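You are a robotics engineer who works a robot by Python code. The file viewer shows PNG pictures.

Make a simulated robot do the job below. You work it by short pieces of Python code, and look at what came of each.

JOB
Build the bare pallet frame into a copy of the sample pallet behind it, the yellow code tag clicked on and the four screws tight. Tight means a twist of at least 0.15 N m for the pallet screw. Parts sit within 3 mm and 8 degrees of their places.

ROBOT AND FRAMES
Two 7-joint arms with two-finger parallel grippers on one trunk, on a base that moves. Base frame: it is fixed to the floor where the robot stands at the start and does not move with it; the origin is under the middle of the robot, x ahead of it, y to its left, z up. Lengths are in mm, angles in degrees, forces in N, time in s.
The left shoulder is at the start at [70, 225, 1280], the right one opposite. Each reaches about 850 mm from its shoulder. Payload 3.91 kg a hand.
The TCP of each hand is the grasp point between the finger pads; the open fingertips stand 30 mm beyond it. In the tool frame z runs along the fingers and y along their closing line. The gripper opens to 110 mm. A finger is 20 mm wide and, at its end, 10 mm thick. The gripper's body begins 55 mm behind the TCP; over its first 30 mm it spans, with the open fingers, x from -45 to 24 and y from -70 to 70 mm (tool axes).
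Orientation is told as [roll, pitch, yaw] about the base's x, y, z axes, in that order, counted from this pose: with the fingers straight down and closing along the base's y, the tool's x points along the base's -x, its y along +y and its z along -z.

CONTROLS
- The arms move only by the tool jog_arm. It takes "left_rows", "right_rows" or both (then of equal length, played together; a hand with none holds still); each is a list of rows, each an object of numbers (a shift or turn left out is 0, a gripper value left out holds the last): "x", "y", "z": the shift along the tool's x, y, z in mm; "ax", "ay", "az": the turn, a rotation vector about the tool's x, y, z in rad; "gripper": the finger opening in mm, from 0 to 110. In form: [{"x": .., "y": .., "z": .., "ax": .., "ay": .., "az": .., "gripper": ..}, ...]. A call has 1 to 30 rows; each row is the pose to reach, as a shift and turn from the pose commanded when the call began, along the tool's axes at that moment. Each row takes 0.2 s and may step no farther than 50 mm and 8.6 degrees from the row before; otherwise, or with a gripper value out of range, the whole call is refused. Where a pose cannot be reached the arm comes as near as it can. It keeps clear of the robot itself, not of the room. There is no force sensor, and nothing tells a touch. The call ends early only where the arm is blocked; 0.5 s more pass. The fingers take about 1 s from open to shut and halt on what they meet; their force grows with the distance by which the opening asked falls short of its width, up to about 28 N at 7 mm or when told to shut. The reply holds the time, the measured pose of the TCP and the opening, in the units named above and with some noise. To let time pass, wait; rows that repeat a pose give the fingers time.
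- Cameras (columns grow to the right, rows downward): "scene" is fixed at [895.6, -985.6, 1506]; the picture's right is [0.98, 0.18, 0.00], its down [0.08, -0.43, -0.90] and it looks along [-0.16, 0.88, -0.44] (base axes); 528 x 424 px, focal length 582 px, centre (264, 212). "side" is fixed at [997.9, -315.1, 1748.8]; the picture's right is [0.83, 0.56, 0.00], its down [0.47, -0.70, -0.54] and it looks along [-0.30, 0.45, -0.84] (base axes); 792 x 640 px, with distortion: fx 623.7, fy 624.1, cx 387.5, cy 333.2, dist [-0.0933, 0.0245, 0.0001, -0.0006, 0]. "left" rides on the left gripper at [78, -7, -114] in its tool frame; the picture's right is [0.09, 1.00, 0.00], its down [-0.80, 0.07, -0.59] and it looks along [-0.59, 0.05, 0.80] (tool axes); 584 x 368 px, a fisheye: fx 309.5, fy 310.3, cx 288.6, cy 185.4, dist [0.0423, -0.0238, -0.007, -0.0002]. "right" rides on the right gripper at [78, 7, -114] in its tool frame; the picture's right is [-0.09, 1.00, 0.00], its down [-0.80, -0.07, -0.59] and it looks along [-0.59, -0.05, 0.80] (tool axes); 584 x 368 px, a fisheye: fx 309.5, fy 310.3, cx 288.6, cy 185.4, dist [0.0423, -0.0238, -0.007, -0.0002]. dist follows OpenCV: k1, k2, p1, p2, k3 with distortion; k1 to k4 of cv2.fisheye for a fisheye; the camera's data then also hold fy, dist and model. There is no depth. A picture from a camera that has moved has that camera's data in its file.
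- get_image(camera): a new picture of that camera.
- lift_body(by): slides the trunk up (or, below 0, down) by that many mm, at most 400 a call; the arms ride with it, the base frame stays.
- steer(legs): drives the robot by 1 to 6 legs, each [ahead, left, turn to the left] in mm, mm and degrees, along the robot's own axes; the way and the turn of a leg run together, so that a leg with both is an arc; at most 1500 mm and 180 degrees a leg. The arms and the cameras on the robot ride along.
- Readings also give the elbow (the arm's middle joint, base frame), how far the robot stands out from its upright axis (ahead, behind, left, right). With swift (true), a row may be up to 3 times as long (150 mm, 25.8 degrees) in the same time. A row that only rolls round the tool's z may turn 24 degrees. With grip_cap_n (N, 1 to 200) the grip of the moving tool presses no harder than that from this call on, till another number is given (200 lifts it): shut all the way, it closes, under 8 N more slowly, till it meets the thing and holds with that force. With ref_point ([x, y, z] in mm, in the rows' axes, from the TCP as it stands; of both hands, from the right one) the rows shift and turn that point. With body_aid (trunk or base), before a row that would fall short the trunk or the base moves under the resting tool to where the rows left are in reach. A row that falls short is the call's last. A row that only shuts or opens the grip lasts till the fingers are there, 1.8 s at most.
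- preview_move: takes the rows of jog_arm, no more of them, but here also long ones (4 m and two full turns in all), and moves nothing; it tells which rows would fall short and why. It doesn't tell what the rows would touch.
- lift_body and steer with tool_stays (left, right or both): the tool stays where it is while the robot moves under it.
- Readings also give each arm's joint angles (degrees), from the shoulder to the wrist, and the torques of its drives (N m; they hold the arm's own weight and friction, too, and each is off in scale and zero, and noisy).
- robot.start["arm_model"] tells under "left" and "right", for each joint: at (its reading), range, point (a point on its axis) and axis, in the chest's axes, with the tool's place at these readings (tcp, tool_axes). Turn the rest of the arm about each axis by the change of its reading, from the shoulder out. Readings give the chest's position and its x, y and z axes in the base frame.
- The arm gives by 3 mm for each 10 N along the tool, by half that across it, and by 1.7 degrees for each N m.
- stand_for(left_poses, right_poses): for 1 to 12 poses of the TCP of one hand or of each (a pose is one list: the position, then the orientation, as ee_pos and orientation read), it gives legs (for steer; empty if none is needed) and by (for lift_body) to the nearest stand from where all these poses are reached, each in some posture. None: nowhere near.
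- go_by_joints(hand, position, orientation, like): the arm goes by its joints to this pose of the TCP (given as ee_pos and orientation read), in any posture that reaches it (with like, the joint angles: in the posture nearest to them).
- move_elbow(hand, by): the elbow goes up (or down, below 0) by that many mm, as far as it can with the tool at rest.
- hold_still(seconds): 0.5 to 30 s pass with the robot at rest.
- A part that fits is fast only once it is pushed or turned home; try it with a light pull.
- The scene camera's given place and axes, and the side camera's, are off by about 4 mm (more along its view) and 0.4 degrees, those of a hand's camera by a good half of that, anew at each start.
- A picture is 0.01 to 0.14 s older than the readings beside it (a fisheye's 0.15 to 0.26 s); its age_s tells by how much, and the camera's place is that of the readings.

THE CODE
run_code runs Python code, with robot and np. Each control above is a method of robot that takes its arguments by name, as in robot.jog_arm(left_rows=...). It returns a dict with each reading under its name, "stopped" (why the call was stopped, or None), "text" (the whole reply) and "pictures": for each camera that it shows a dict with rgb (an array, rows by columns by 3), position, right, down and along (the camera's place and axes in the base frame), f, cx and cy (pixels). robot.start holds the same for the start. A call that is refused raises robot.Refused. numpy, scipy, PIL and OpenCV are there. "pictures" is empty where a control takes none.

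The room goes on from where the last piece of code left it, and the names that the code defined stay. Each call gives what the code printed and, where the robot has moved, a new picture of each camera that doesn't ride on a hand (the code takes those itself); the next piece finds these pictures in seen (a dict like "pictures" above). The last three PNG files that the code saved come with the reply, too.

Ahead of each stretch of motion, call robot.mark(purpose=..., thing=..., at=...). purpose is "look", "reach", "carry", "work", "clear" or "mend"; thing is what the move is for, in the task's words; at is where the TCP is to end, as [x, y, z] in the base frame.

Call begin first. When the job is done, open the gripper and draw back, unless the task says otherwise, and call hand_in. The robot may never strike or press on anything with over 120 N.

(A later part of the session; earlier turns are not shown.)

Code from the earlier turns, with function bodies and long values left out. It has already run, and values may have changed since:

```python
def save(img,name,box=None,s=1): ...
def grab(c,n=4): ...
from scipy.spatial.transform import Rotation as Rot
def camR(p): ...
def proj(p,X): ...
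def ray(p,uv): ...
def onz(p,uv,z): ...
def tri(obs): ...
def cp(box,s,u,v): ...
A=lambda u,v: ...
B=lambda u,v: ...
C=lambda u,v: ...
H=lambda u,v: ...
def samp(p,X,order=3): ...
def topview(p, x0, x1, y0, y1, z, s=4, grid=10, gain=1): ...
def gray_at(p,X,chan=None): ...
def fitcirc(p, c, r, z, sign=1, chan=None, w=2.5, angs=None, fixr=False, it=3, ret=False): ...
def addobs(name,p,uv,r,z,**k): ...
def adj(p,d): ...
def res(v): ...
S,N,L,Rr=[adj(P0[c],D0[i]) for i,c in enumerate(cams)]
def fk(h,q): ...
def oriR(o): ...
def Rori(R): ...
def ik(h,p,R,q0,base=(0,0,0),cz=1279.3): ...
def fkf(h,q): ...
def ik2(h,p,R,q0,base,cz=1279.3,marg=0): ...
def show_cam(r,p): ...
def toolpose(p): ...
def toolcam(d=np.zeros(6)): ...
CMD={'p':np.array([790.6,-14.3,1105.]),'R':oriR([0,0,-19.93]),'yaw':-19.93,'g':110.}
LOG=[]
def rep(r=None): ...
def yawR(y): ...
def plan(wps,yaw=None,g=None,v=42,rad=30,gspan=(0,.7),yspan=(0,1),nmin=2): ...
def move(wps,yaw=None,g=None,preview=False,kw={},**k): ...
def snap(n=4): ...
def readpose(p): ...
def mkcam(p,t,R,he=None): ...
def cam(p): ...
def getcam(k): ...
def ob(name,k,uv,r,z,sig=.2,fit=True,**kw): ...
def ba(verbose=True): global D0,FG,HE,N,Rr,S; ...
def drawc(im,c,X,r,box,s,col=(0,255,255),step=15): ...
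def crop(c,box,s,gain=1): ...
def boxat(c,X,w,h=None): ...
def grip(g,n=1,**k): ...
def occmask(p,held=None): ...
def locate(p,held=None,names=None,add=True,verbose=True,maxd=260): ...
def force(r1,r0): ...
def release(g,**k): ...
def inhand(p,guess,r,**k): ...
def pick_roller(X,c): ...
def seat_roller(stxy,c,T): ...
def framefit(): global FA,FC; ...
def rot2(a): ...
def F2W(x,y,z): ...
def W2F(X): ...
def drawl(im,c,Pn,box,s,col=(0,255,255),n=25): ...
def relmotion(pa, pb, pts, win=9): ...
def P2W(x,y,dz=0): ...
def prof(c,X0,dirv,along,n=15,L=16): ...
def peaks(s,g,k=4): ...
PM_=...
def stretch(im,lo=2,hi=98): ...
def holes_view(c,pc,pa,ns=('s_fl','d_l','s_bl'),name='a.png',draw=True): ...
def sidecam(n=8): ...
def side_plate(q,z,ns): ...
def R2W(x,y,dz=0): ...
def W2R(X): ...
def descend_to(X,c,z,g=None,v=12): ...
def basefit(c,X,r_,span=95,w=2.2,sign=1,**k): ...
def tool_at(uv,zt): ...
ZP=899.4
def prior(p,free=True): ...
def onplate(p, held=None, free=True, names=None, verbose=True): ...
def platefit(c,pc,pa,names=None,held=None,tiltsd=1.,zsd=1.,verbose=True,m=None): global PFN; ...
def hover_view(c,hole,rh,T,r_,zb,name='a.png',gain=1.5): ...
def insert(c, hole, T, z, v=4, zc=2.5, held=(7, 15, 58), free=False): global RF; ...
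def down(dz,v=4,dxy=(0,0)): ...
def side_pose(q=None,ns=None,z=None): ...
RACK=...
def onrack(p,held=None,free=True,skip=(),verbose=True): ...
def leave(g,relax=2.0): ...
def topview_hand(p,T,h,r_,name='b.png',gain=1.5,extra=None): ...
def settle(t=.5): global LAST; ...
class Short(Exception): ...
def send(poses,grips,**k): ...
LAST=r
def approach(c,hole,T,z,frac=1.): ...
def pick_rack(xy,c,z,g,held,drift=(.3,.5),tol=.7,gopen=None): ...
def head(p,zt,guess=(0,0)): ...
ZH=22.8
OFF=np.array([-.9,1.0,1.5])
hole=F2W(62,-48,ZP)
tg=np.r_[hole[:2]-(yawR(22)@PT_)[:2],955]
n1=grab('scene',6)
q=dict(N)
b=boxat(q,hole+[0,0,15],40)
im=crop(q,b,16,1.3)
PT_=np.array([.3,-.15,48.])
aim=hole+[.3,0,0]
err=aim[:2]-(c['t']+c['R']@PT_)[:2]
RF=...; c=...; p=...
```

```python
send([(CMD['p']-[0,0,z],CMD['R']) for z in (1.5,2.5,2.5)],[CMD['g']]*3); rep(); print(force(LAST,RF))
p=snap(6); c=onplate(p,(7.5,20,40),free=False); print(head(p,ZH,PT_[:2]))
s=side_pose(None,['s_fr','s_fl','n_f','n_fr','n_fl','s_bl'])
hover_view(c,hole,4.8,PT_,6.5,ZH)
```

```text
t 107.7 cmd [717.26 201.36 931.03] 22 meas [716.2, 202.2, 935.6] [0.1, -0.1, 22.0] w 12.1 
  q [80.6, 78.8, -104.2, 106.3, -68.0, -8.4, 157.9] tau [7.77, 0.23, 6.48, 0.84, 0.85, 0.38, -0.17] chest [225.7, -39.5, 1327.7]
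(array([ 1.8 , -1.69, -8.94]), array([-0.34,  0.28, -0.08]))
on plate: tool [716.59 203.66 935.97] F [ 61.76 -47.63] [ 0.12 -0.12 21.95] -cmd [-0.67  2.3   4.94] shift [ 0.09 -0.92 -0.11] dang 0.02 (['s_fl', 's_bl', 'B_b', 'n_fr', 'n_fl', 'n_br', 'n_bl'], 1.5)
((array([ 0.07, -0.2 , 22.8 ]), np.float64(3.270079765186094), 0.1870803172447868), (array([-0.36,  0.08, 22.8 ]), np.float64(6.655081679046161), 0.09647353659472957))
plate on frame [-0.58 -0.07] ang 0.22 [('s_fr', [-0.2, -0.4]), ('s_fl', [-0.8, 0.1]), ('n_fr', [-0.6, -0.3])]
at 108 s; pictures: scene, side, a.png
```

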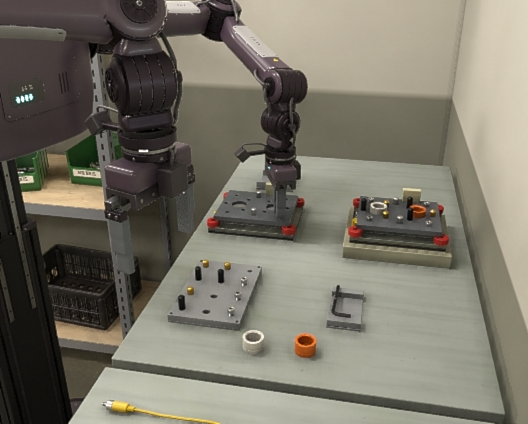

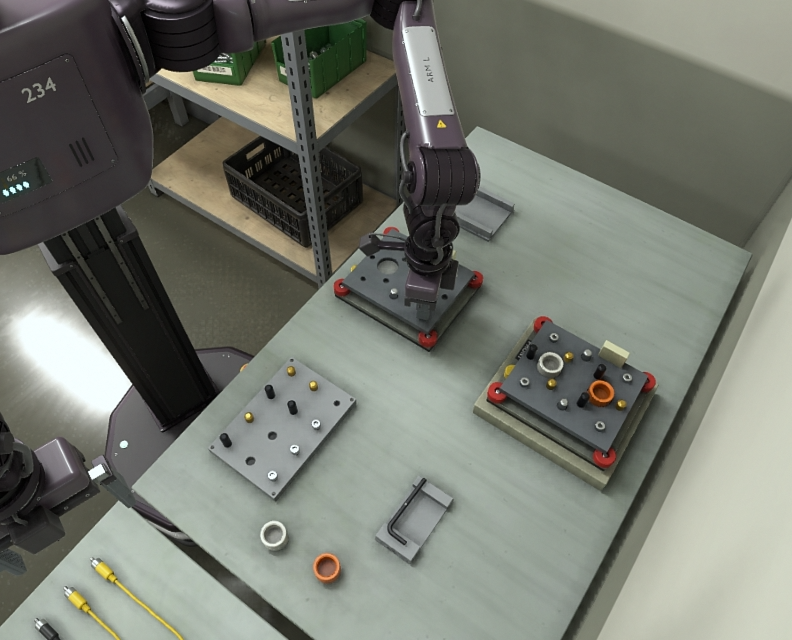

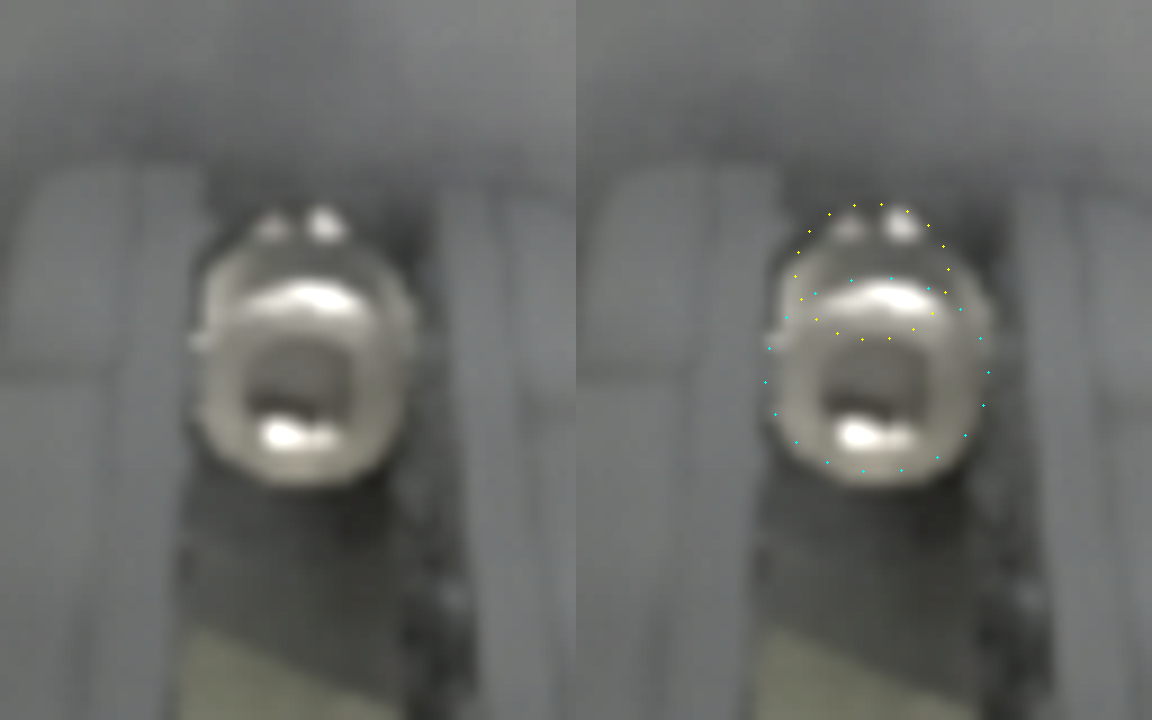

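```python
def twist(deg,first=None,step=23,g=None,tail=0,**k):
    # roll about the tool's axis; 'first' is a shift made in a gentle first row
    y0=CMD['yaw']; q=CMD['p']+(0 if first is None else np.array(first,float)); sg=np.sign(deg); a=abs(deg)
    if a<=16: ang=list(np.linspace(0,a,int(np.ceil(a/8))+1)[1:])
    else:
        n=int(np.ceil((a-16)/step)); ang=[8]+list(8+(a-16)*np.arange(1,n+1)/n)+[a]
    ang+=[a]*tail
    r=send([(q,yawR(y0+sg*t)) for t in ang],[CMD['g'] if g is None else g]*len(ang),**k); CMD['yaw']=y0+deg; return r
def tau7(): return LAST['left_joint torques'][6]
print('free tau7',np.mean([l[1]['left_joint torques'][6] for l in LOG[:40]]),np.std([l[1]['left_joint torques'][6] for l in LOG[:40]]))
twist(-160,first=[0,0,.5]); rep(); print(force(LAST,RF))
p=snap(6); c=onplate(p,(7.5,20,40),free=False); print(head(p,ZH,PT_[:2])); hover_view(c,hole,4.8,PT_,6.5,ZH); save(p['rgb'],'l.png',None,2)
```

```text
free tau7 -0.124 0.02808914381037628
t 109.9 cmd [717.26 201.36 931.53] -138 meas [716.1, 203.8, 935.6] [-0.2, 0.5, -137.9] w 12.0 
  q [91.3, 78.2, -116.2, 107.0, -65.9, -7.5, -0.7] tau [7.78, -0.5, 6.79, 1.8, 0.64, 0.6, -0.15] chest [227.1, -37.9, 1326.0]
(array([ 0.37, -3.99, -7.12]), array([ 0.12,  0.36, -0.06]))
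on plate: tool [717.57 203.79 934.82] F [ 62.75 -47.48] [  -0.19    0.48 -134.74] -cmd [0.31 2.43 3.29] shift [1.48 3.24 0.97] dang -3.12 (['s_fl', 'n_b', 'n_fl', 'n_br', 'n_bl'], 2.1)
((array([ 0.32, -0.27, 22.8 ]), np.float64(4.091226767475435), 0.2924036284013538), (array([-0.56,  0.11, 22.8 ]), np.float64(6.179566218334711), 0.19244832210733387))
at 110 s; pictures: scene, side, a.png, l.png
```

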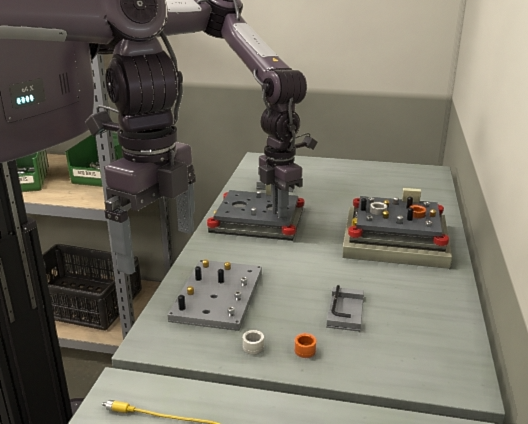

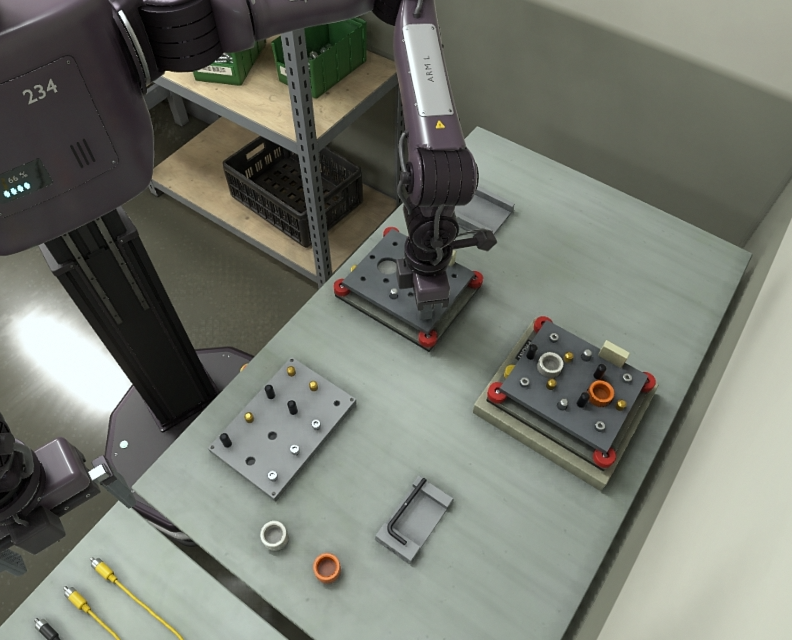

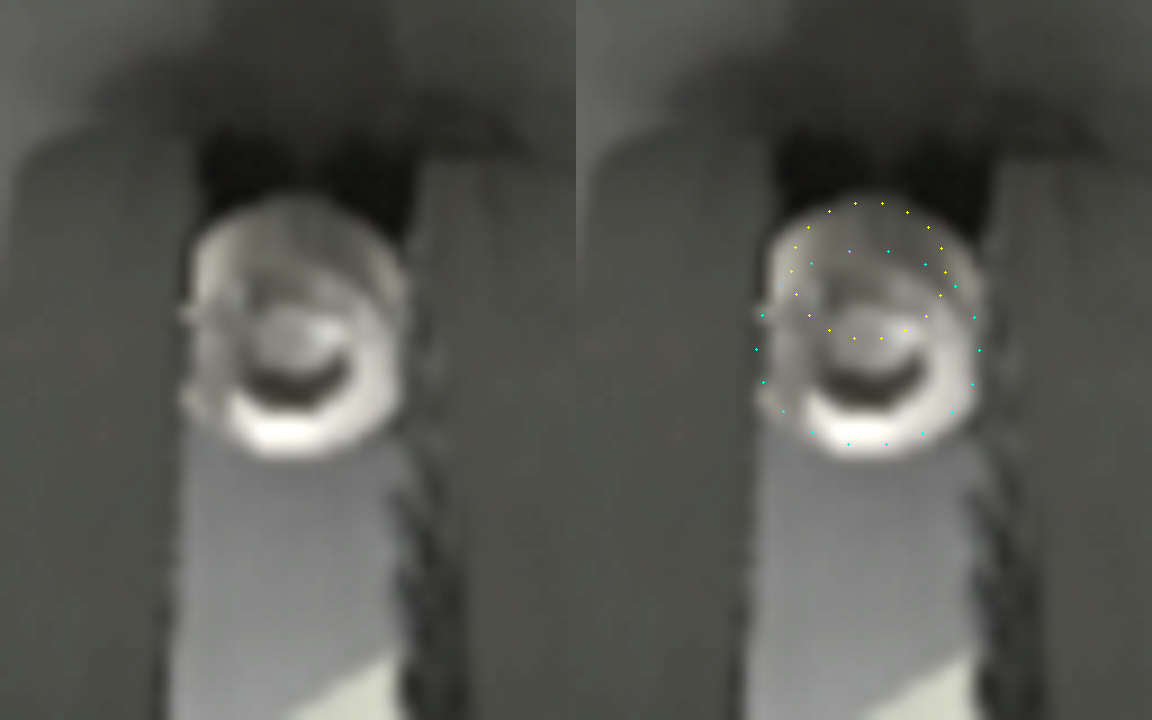

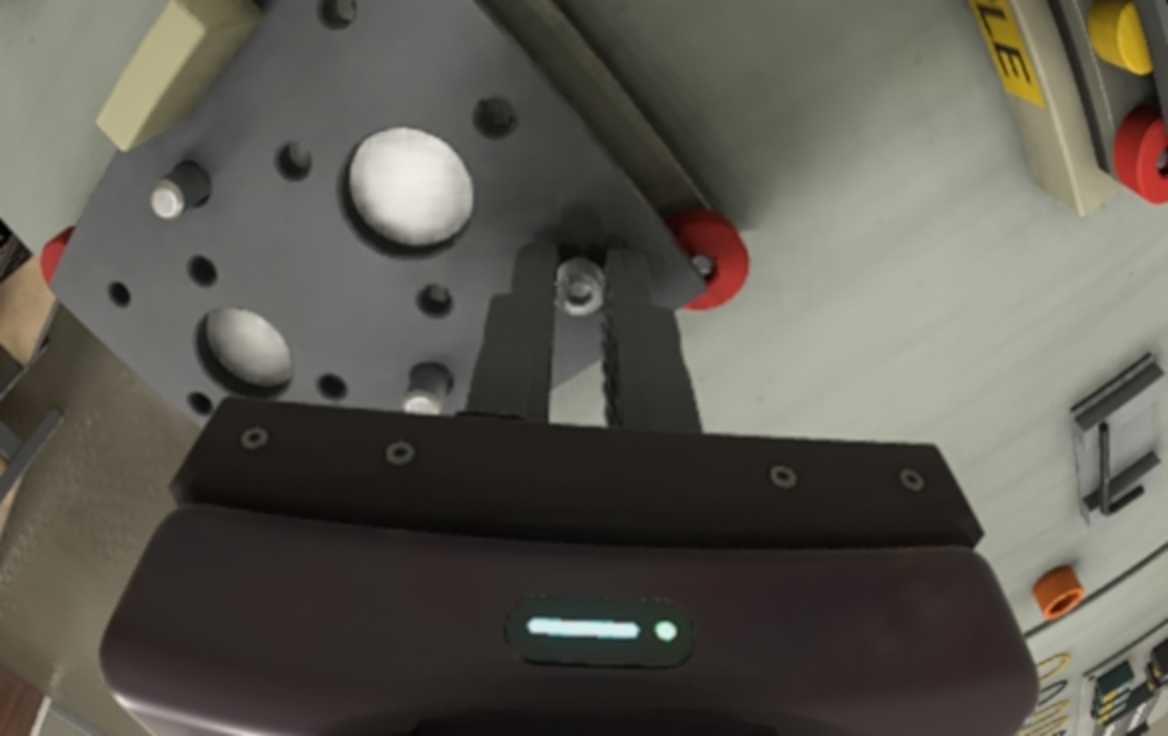

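```python
twist(-160,first=[0,.4,-.3],tail=2); rep(); print(force(LAST,RF))
p=snap(6); c=onplate(p,(7.5,20,40),free=False); print(head(p,ZH,PT_[:2])); hover_view(c,hole,4.8,PT_,6.5,ZH); save(p['rgb'],'l.png',None,2)
```

```text
t 112.1 cmd [717.26 201.76 931.23] -298 meas [715.4, 202.8, 935.2] [-0.3, -0.4, 62.0] w 12.0 
  q [93.5, 78.2, -119.1, 107.3, -64.8, -7.4, -160.6] tau [8.59, -0.59, 7.07, 1.1, 0.12, 0.32, -0.11] chest [226.8, -39.5, 1327.1]
(array([ 1.23, -2.79, -4.38]), array([ 0.44,  0.64, -0.02]))
on plate: tool [716.72 202.99 934.89] F [ 61.91 -48.3 ] [-0.29 -0.42 62.16] -cmd [-0.54  1.23  3.66] shift [-1.03  0.44  0.21] dang -0.17 (['s_fl', 'B_f', 'n_f', 'n_fr', 'n_fl', 'n_br'], 1.3)
((array([-0.25, -0.02, 22.8 ]), np.float64(3.0454782022962497), 0.11228152374316824), (array([-0.47, -0.01, 22.8 ]), np.float64(6.608708669758248), 0.09477716640608147))
at 112 s; pictures: scene, side, a.png, l.png
```

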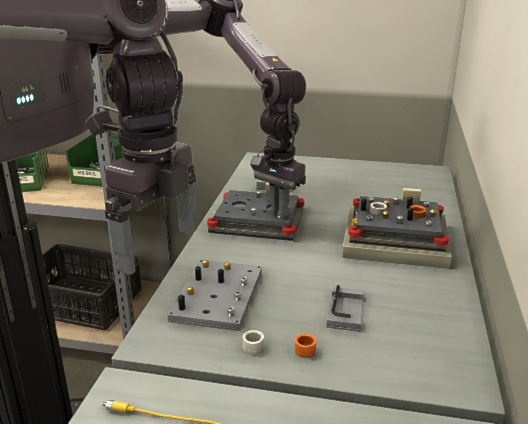

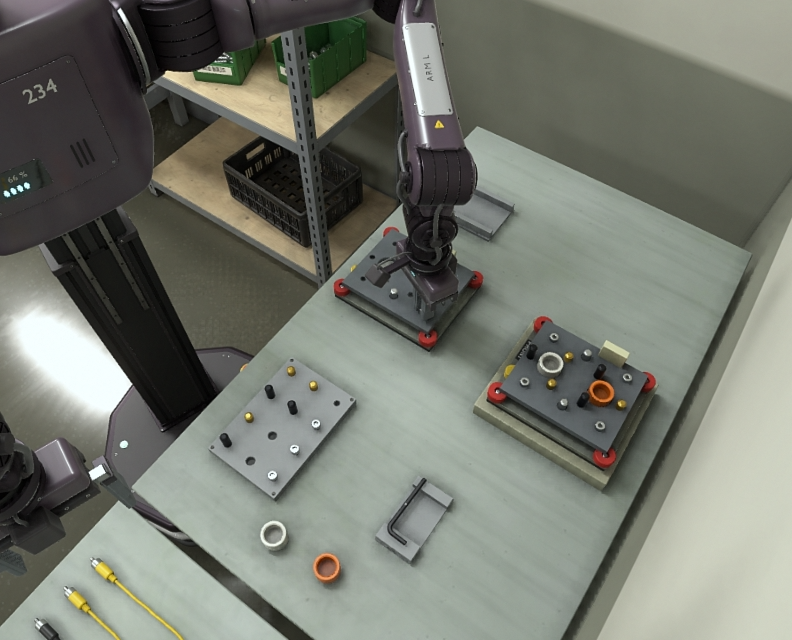

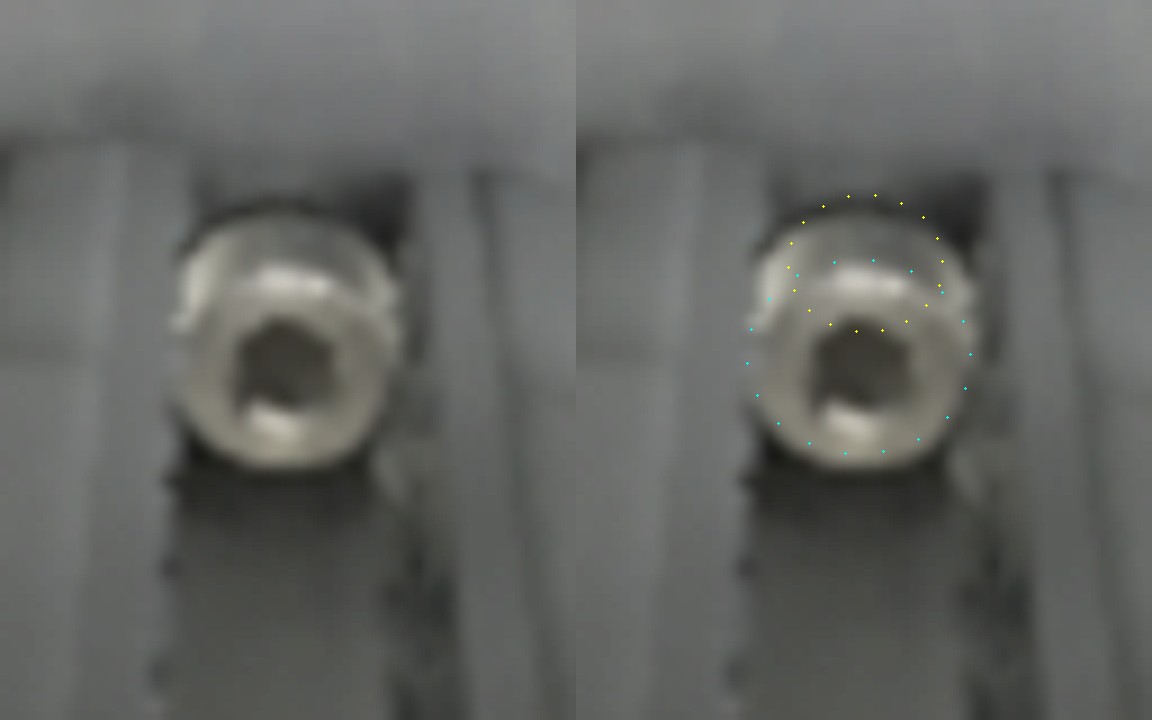

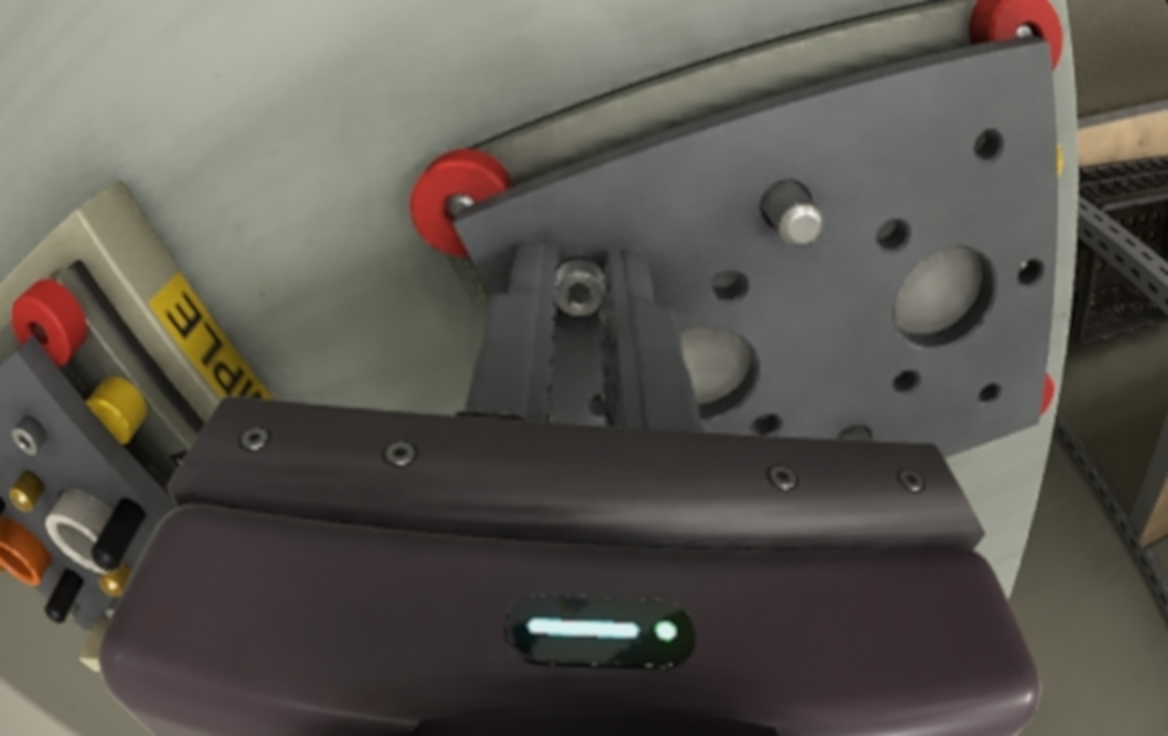

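```python
def roll_rows(y0,deg,step=23):
    a=abs(deg); sg=np.sign(deg)
    if a<=16: ang=list(np.linspace(0,a,int(np.ceil(a/8))+1)[1:])
    else:
        n=int(np.ceil((a-16)/step)); ang=[8]+list(8+(a-16)*np.arange(1,n+1)/n)+[a]
    return [y0+sg*t for t in ang]
def unwind(deg,q=None,g=19,tail=0,step=23):
    q0=CMD['p']; q=q0 if q is None else np.array(q,float); ys=roll_rows(CMD['yaw'],deg,step)+[CMD['yaw']+deg]*tail
    pre=[(q,CMD['R'])] if np.linalg.norm(q-q0)>.01 else []
    send(pre+[(q,CMD['R'])]+[(q,yawR(y)) for y in ys],[CMD['g']]*len(pre)+[g]*(len(ys)+1)); CMD['yaw']=ys[-1]
def stroke(deg,g=3,tail=2,dz=0,step=23):
    q=CMD['p']; ys=roll_rows(CMD['yaw'],-deg,step)+[CMD['yaw']-deg]*tail
    send([(q,CMD['R'])]+[(q-[0,0,dz],yawR(y)) for y in ys],[g]*(len(ys)+1)); CMD['yaw']=ys[-1]
def head_height(p,c,hole,guess):
    zt=c['t'][2]-ZP-guess; T=c['R'].T@(hole+[0,0,guess]-c['t'])
    B_,r_,e=inhand(p,T,6.55,sign=-1,w=1.5,angs=np.r_[-40:41:6,140:221:6]); A_,ra,ea=inhand(p,T,3.2,w=1.2)
    out=[]
    for Q in (B_,A_):
        Xw=c['t']+c['R']@Q; d=Xw-c['position']; dh=d[:2]/np.linalg.norm(d[:2]); t=((hole-c['position'])[:2]@dh)/np.linalg.norm(d[:2]); out.append((c['position']+t*d)[2]-ZP)
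    print('head top above plate: rim %.2f (r %.2f e %.2f) socket %.2f (r %.2f e %.2f)'%(out[0],r_,e,out[1],ra,ea),'in tool',B_[:2],'tau7',tau7()); return out[0]
def check(hole,guess,draw=True):
    p=snap(5); c=onplate(p,(7.5,20,36),free=False); h=head_height(p,c,hole,guess)
    if draw: hover_view(c,hole,6.5,c['R'].T@(hole-c['t']),6.5,c['t'][2]-ZP-h)
    return p,c,h
h=head_height(p,c,hole,12.7)
QS=np.r_[CMD['p'][:2],931.3]
unwind(322,QS,tail=2); rep(); RF=LAST; p,c,h=check(hole,h)
stroke(322,dz=.5); rep(); p,c,h=check(hole,h-1.1)
```

```text
head top above plate: rim 13.27 (r 6.61 e 0.08) socket 12.84 (r 3.04 e 0.10) in tool [-0.48 -0.01] tau7 -0.11
Traceback (most recent call last):
  File "code70", line 28, in <module>
    unwind(322,QS,tail=2); rep(); RF=LAST; p,c,h=check(hole,h)
    ~~~~~~^^^^^^^^^^^^^^^
  File "code70", line 11, in unwind
    send(pre+[(q,CMD['R'])]+[(q,yawR(y)) for y in ys],[CMD['g']]*len(pre)+[g]*(len(ys)+1)); CMD['yaw']=ys[-1]
    ~~~~^^^^^^^^^^^^^^^^^^^^^^^^^^^^^^^^^^^^^^^^^^^^^^^^^^^^^^^^^^^^^^^^^^^^^^^^^^^^^^^^^^
  File "code59", line 8, in send
    if 'every row is in reach' not in t: raise Short('preview: '+t)
                                         ^^^^^^^^^^^^^^^^^^^^^^^^^^
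Short: preview: left hand would fall short: row 11, 12, 13, 14, 15, 16, 17, 18, 19, 20 (row 11: joint 3, 7 at its end (1 is at the shoulder); short by 2.0 mm and 161.0 degrees; another posture of the arm reaches the last pose; with body_aid the robot looks for a place from which the rows are in reach)
at 112 s; pictures: scene, side
```

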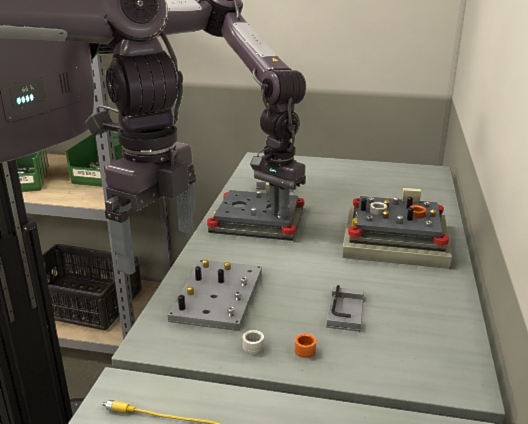

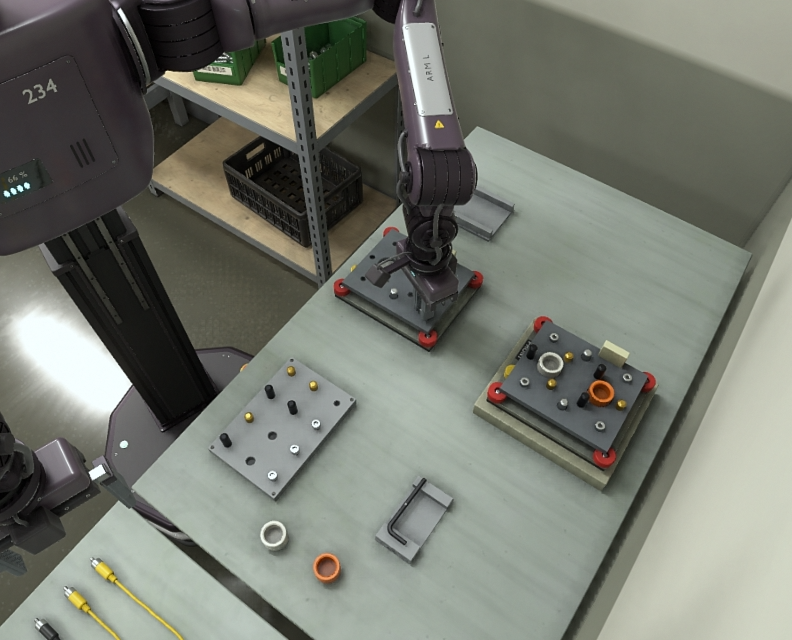

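```python
def _send(poses,grips,**k):
    global LAST
    p0,Rc=CMD['p'],CMD['R']; rows=[]; prev=np.zeros(3)
    for (pp,RR),g in zip(poses,grips):
        d=Rc.T@(np.array(pp)-p0); a=Rot.from_matrix(Rc.T@RR).as_rotvec(); n=np.linalg.norm(a)
        if n>1e-6:
            a2=a-2*np.pi*a/n
            if np.linalg.norm(a2-prev)<np.linalg.norm(a-prev): a=a2
        prev=a; d=np.where(np.abs(d)<1e-7,0,d); a=np.where(np.abs(a)<1e-9,0,a)
        rows.append(dict(x=float(d[0]),y=float(d[1]),z=float(d[2]),ax=float(a[0]),ay=float(a[1]),az=float(a[2]),gripper=float(g)))
    if k.pop('preview',False): return robot.preview_move(left_rows=rows)
    r=robot.jog_arm(left_rows=rows,**k)
    CMD['p']=np.array(poses[-1][0],float); CMD['R']=poses[-1][1]; CMD['g']=float(grips[-1])
    LAST=r; LOG.append((dict(CMD),{a:b for a,b in r.items() if a not in('pictures','text')}))
    if r['stopped']: print('STOPPED',r['stopped'],r['text'])
    return r
QS=np.r_[CMD['p'][:2],CMD['p'][2]]
unwind(322,QS,tail=2); rep(); RF=LAST; p,c,h=check(hole,h)
stroke(322,dz=.3); rep(); p,c,h=check(hole,h-1.1)
```

```text
t 116.5 cmd [717.26 201.76 931.23] 24 meas [716.4, 204.0, 933.7] [0.2, 0.0, 24.0] w 19.0 
  q [78.8, 79.1, -102.3, 106.4, -68.1, -8.6, 159.8] tau [10.28, 1.76, 7.85, 1.07, 0.17, -0.01, -0.16] chest [226.9, -39.6, 1326.1]
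on plate: tool [716.78 204.14 933.31] F [ 61.95 -47.15] [ 0.2  -0.03 24.16] -cmd [-0.48  2.38  2.08] shift [ 0.13 -0.53  0.41] dang -0.15 (['s_fl', 's_bl', 'B_b', 'n_fr', 'n_fl', 'n_br', 'n_bl'], 0.8)
head top above plate: rim 13.22 (r 6.61 e 0.10) socket 12.56 (r 3.18 e 0.11) in tool [ 0.39 -0.47] tau7 -0.16
t 121.1 cmd [717.26 201.76 930.93] -298 meas [716.5, 202.8, 933.0] [-0.3, 0.0, 62.2] w 11.9 
  q [94.2, 78.2, -119.9, 107.2, -64.6, -6.8, -160.7] tau [8.89, -0.17, 6.85, 1.29, -0.49, 0.45, -0.07] chest [226.6, -39.3, 1325.2]
on plate: tool [716.98 203.73 932.57] F [ 62.15 -47.56] [-0.28 -0.01 62.28] -cmd [-0.29  1.97  1.64] shift [ 0.17 -0.39 -0.21] dang -0.09 (['s_fl', 'B_f', 'n_f', 'n_fr', 'n_fl', 'n_br'], 1.0)
head top above plate: rim 12.93 (r 6.68 e 0.10) socket 12.66 (r 3.14 e 0.20) in tool [-0.01 -0.09] tau7 -0.07
at 121 s; pictures: scene, side, a.png
```

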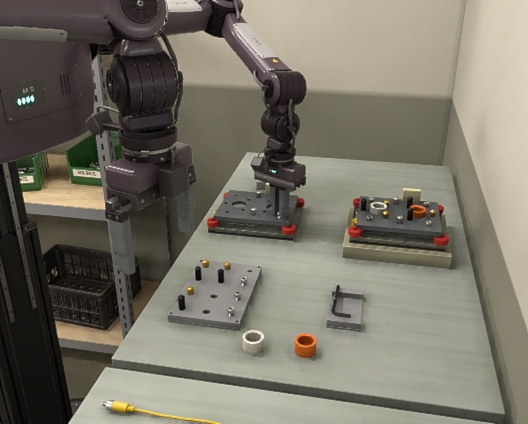

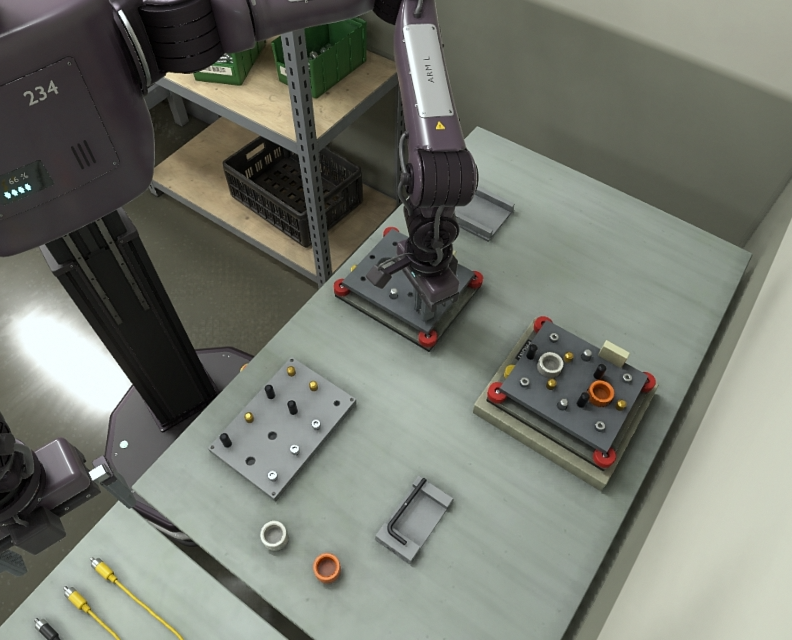

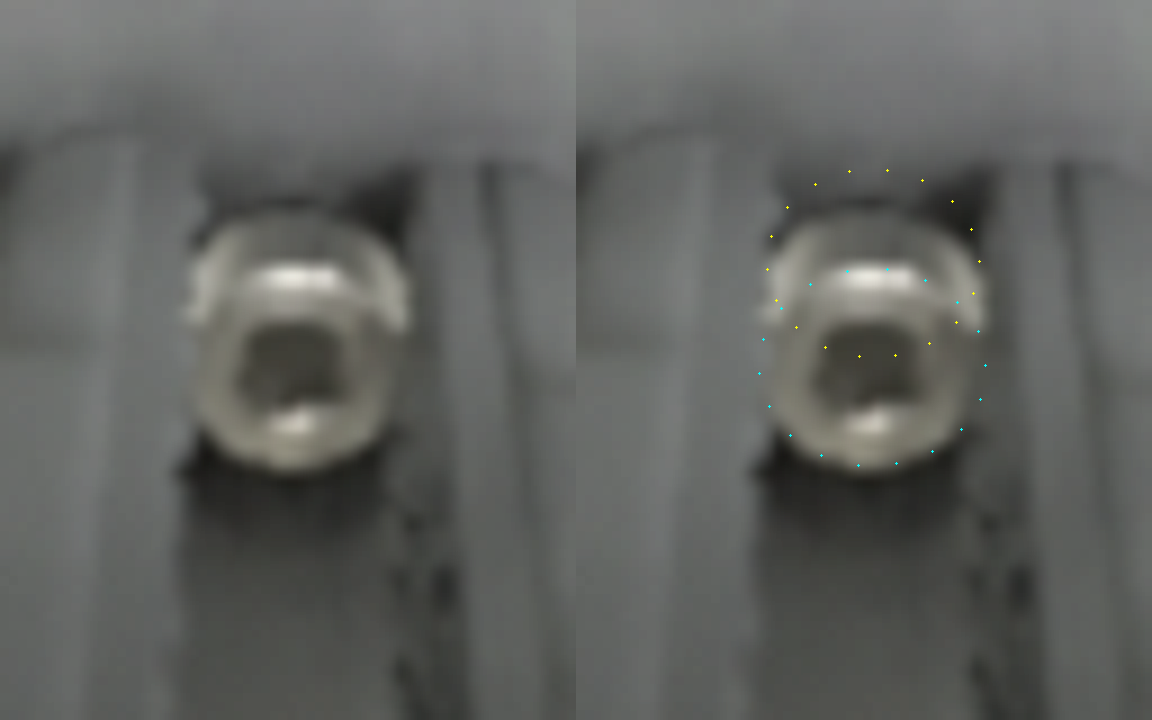

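```python
pa_=p; r0=LAST
send([(CMD['p']+[0,0,z],CMD['R']) for z in (1.8,1.8,1.8)],[CMD['g']]*3); rep(); print(force(LAST,r0))
p,c,h=check(hole,h)
PP=np.array([F2W(*PM_[n][:2],ZP) for n in ['s_fr','n_f','n_fr','n_fl','n_br','s_fl']]+[F2W(89,-74,886)])
print(relmotion(pa_,p,PP))
```

```text
t 121.8 cmd [717.26 201.76 932.73] -298 meas [716.6, 202.9, 933.0] [-0.3, 0.0, 62.2] w 11.9 
  q [94.2, 78.4, -119.9, 107.3, -64.7, -6.9, -160.6] tau [9.57, -0.34, 7.87, 1.3, -0.68, 0.46, -0.09] chest [229.3, -38.4, 1324.5]
(array([0.02, 0.14, 3.73]), array([ 0.1 ,  0.13, -0.02]))
on plate: tool [716.86 203.77 932.47] F [ 62.04 -47.52] [-0.27  0.01 62.34] -cmd [-0.4   2.   -0.26] shift [ 0.36 -0.36 -0.1 ] dang -0.12 (['s_fr', 's_fl', 'B_f', 'n_f', 'n_fr', 'n_fl', 'n_br'], 1.4)
head top above plate: rim 12.85 (r 6.65 e 0.07) socket 12.57 (r 3.12 e 0.20) in tool [ 0.49 -0.07] tau7 -0.09
(array([-0.05,  0.02,  0.01]), np.float64(0.33809132400496844))
at 122 s; pictures: scene, side, a.png
```

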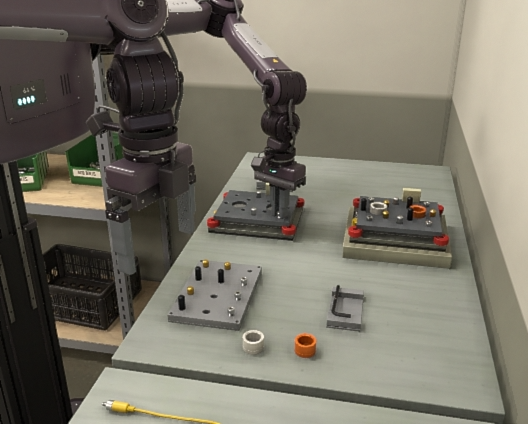

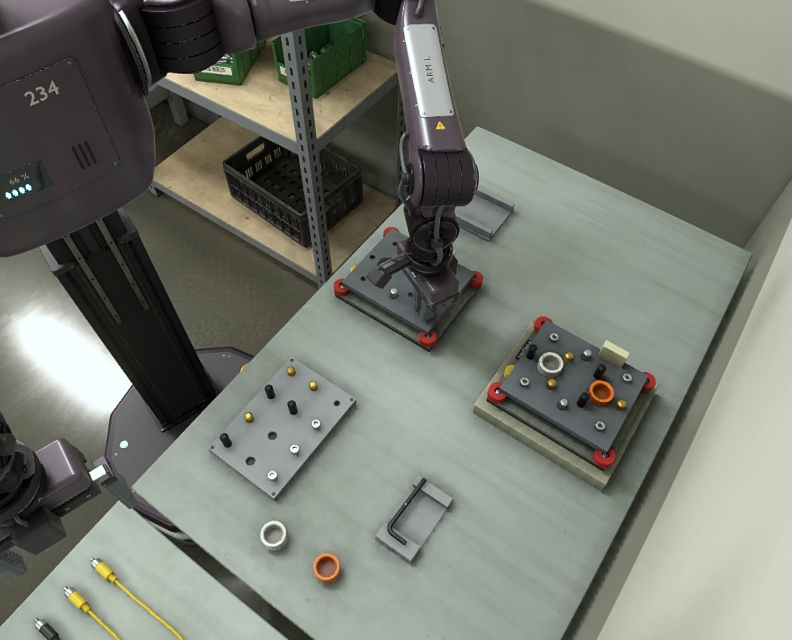

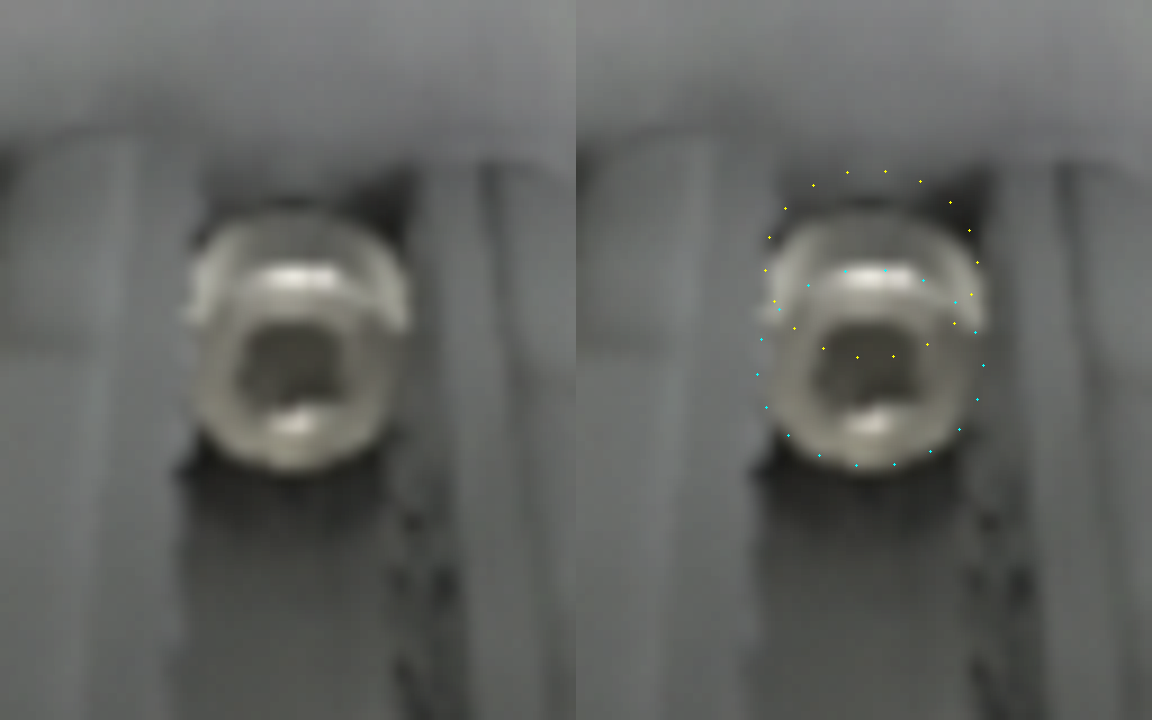

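```python
QS=np.r_[CMD['p'][:2]+[0,-.3],931.0]
for i in range(2):
    unwind(322,QS); stroke(322,dz=.5); rep(); p,c,h=check(hole,h-1.0)
```

```text
t 130.4 cmd [717.26 201.46 930.5 ] -298 meas [715.5, 201.7, 932.5] [-0.1, -0.3, 61.8] w 12.3 
  q [94.7, 77.7, -121.1, 107.0, -64.0, -7.0, -160.8] tau [8.81, -0.47, 7.15, 1.31, -0.38, 0.27, -0.06] chest [227.3, -39.2, 1328.0]
on plate: tool [716.82 203.17 932.09] F [ 62.01 -48.12] [-0.09 -0.31 61.98] -cmd [-0.44  1.71  1.59] shift [-0.38 -0.04  0.24] dang -0.17 (['s_fr', 's_fl', 'B_f', 'n_f', 'n_fr', 'n_fl', 'n_br'], 0.9)
head top above plate: rim 11.36 (r 6.51 e 0.08) socket 10.98 (r 3.09 e 0.18) in tool [ 0.28 -0.01] tau7 -0.06
t 139.0 cmd [717.26 201.46 930.5 ] -298 meas [716.1, 201.4, 931.5] [0.1, 0.0, 62.0] w 11.6 
  q [93.8, 77.7, -120.1, 106.7, -64.3, -6.6, -160.9] tau [10.76, -0.2, 8.63, -0.1, 0.03, -0.56, -0.11] chest [227.2, -39.4, 1327.7]
on plate: tool [716.82 202.83 932.02] F [ 62.01 -48.46] [ 0.12  0.04 62.17] -cmd [-0.44  1.37  1.52] shift [-0.38 -0.66  0.2 ] dang -0.16 (['s_fr', 's_fl', 'B_f', 'n_fr', 'n_fl', 'n_br'], 0.9)
head top above plate: rim 10.16 (r 6.58 e 0.09) socket 9.64 (r 3.10 e 0.11) in tool [-0.33 -0.12] tau7 -0.11
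at 139 s; pictures: scene, side, a.png
```

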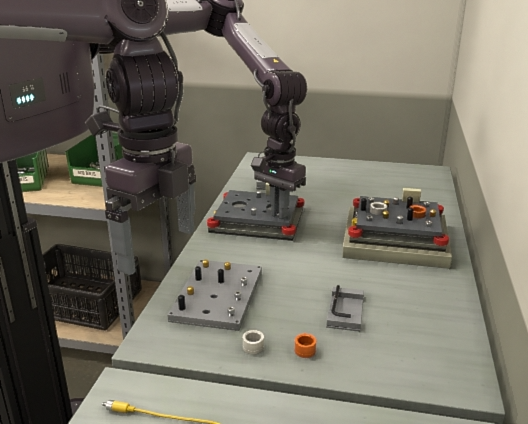

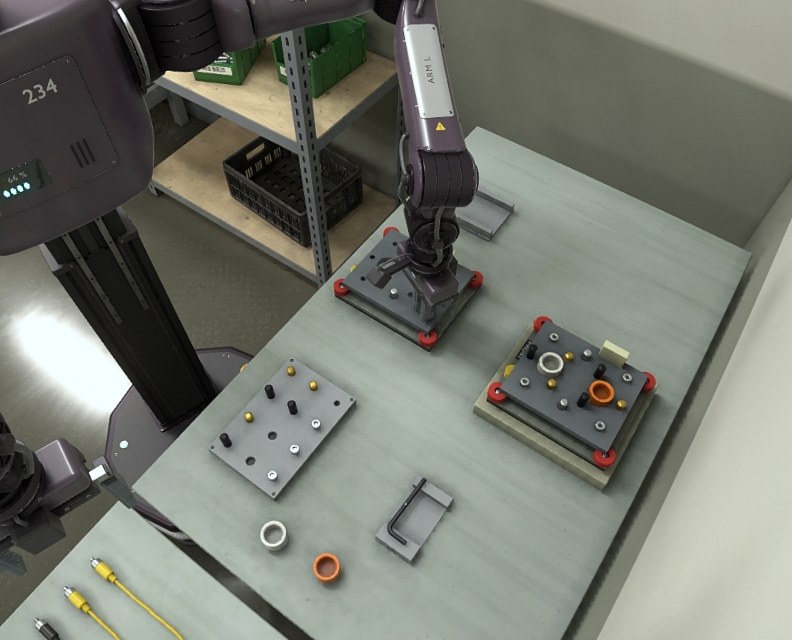

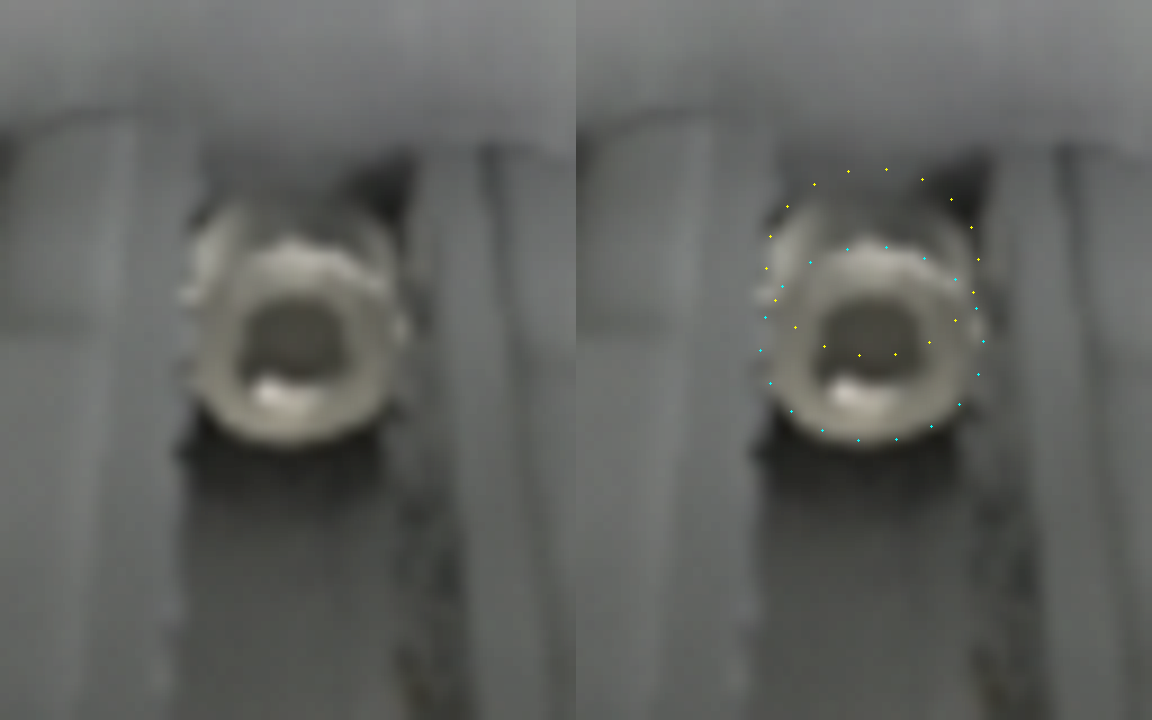

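```python
unwind(322,QS); stroke(322,dz=.6); rep(); p,c,h=check(hole,h-1.2)
s=side_pose(None,['s_fr','s_fl','s_bl','n_f','n_b','n_fr','n_fl','n_bl'])
```

```text
t 148.0 cmd [717.26 201.46 930.4 ] -298 meas [716.5, 203.0, 931.6] [-0.2, -0.1, 62.1] w 12.4 
  q [92.0, 78.1, -118.0, 106.9, -64.5, -7.3, -161.0] tau [10.31, 0.01, 8.79, -0.03, -0.02, -0.3, -0.15] chest [226.8, -39.1, 1326.8]
on plate: tool [716.88 203.24 932.08] F [ 62.06 -48.05] [-0.18 -0.13 62.21] -cmd [-0.39  1.78  1.68] shift [ 0.07  0.03 -0.06] dang -0.11 (['s_fr', 's_fl', 'B_f', 'n_f', 'n_fr', 'n_fl', 'n_br'], 0.8)
head top above plate: rim 9.82 (r 6.53 e 0.10) socket 9.29 (r 2.99 e 0.11) in tool [-0.45  0.03] tau7 -0.15
plate on frame [-0.66 -0.36] ang -0.03 [('s_fr', [-0.3, -0.5]), ('s_fl', [-0.5, -0.2]), ('n_f', [-0.8, -0.4]), ('n_fr', [-1.0, 2.2]), ('n_bl', [-0.7, -0.5])]
at 148 s; pictures: scene, side, a.png
```

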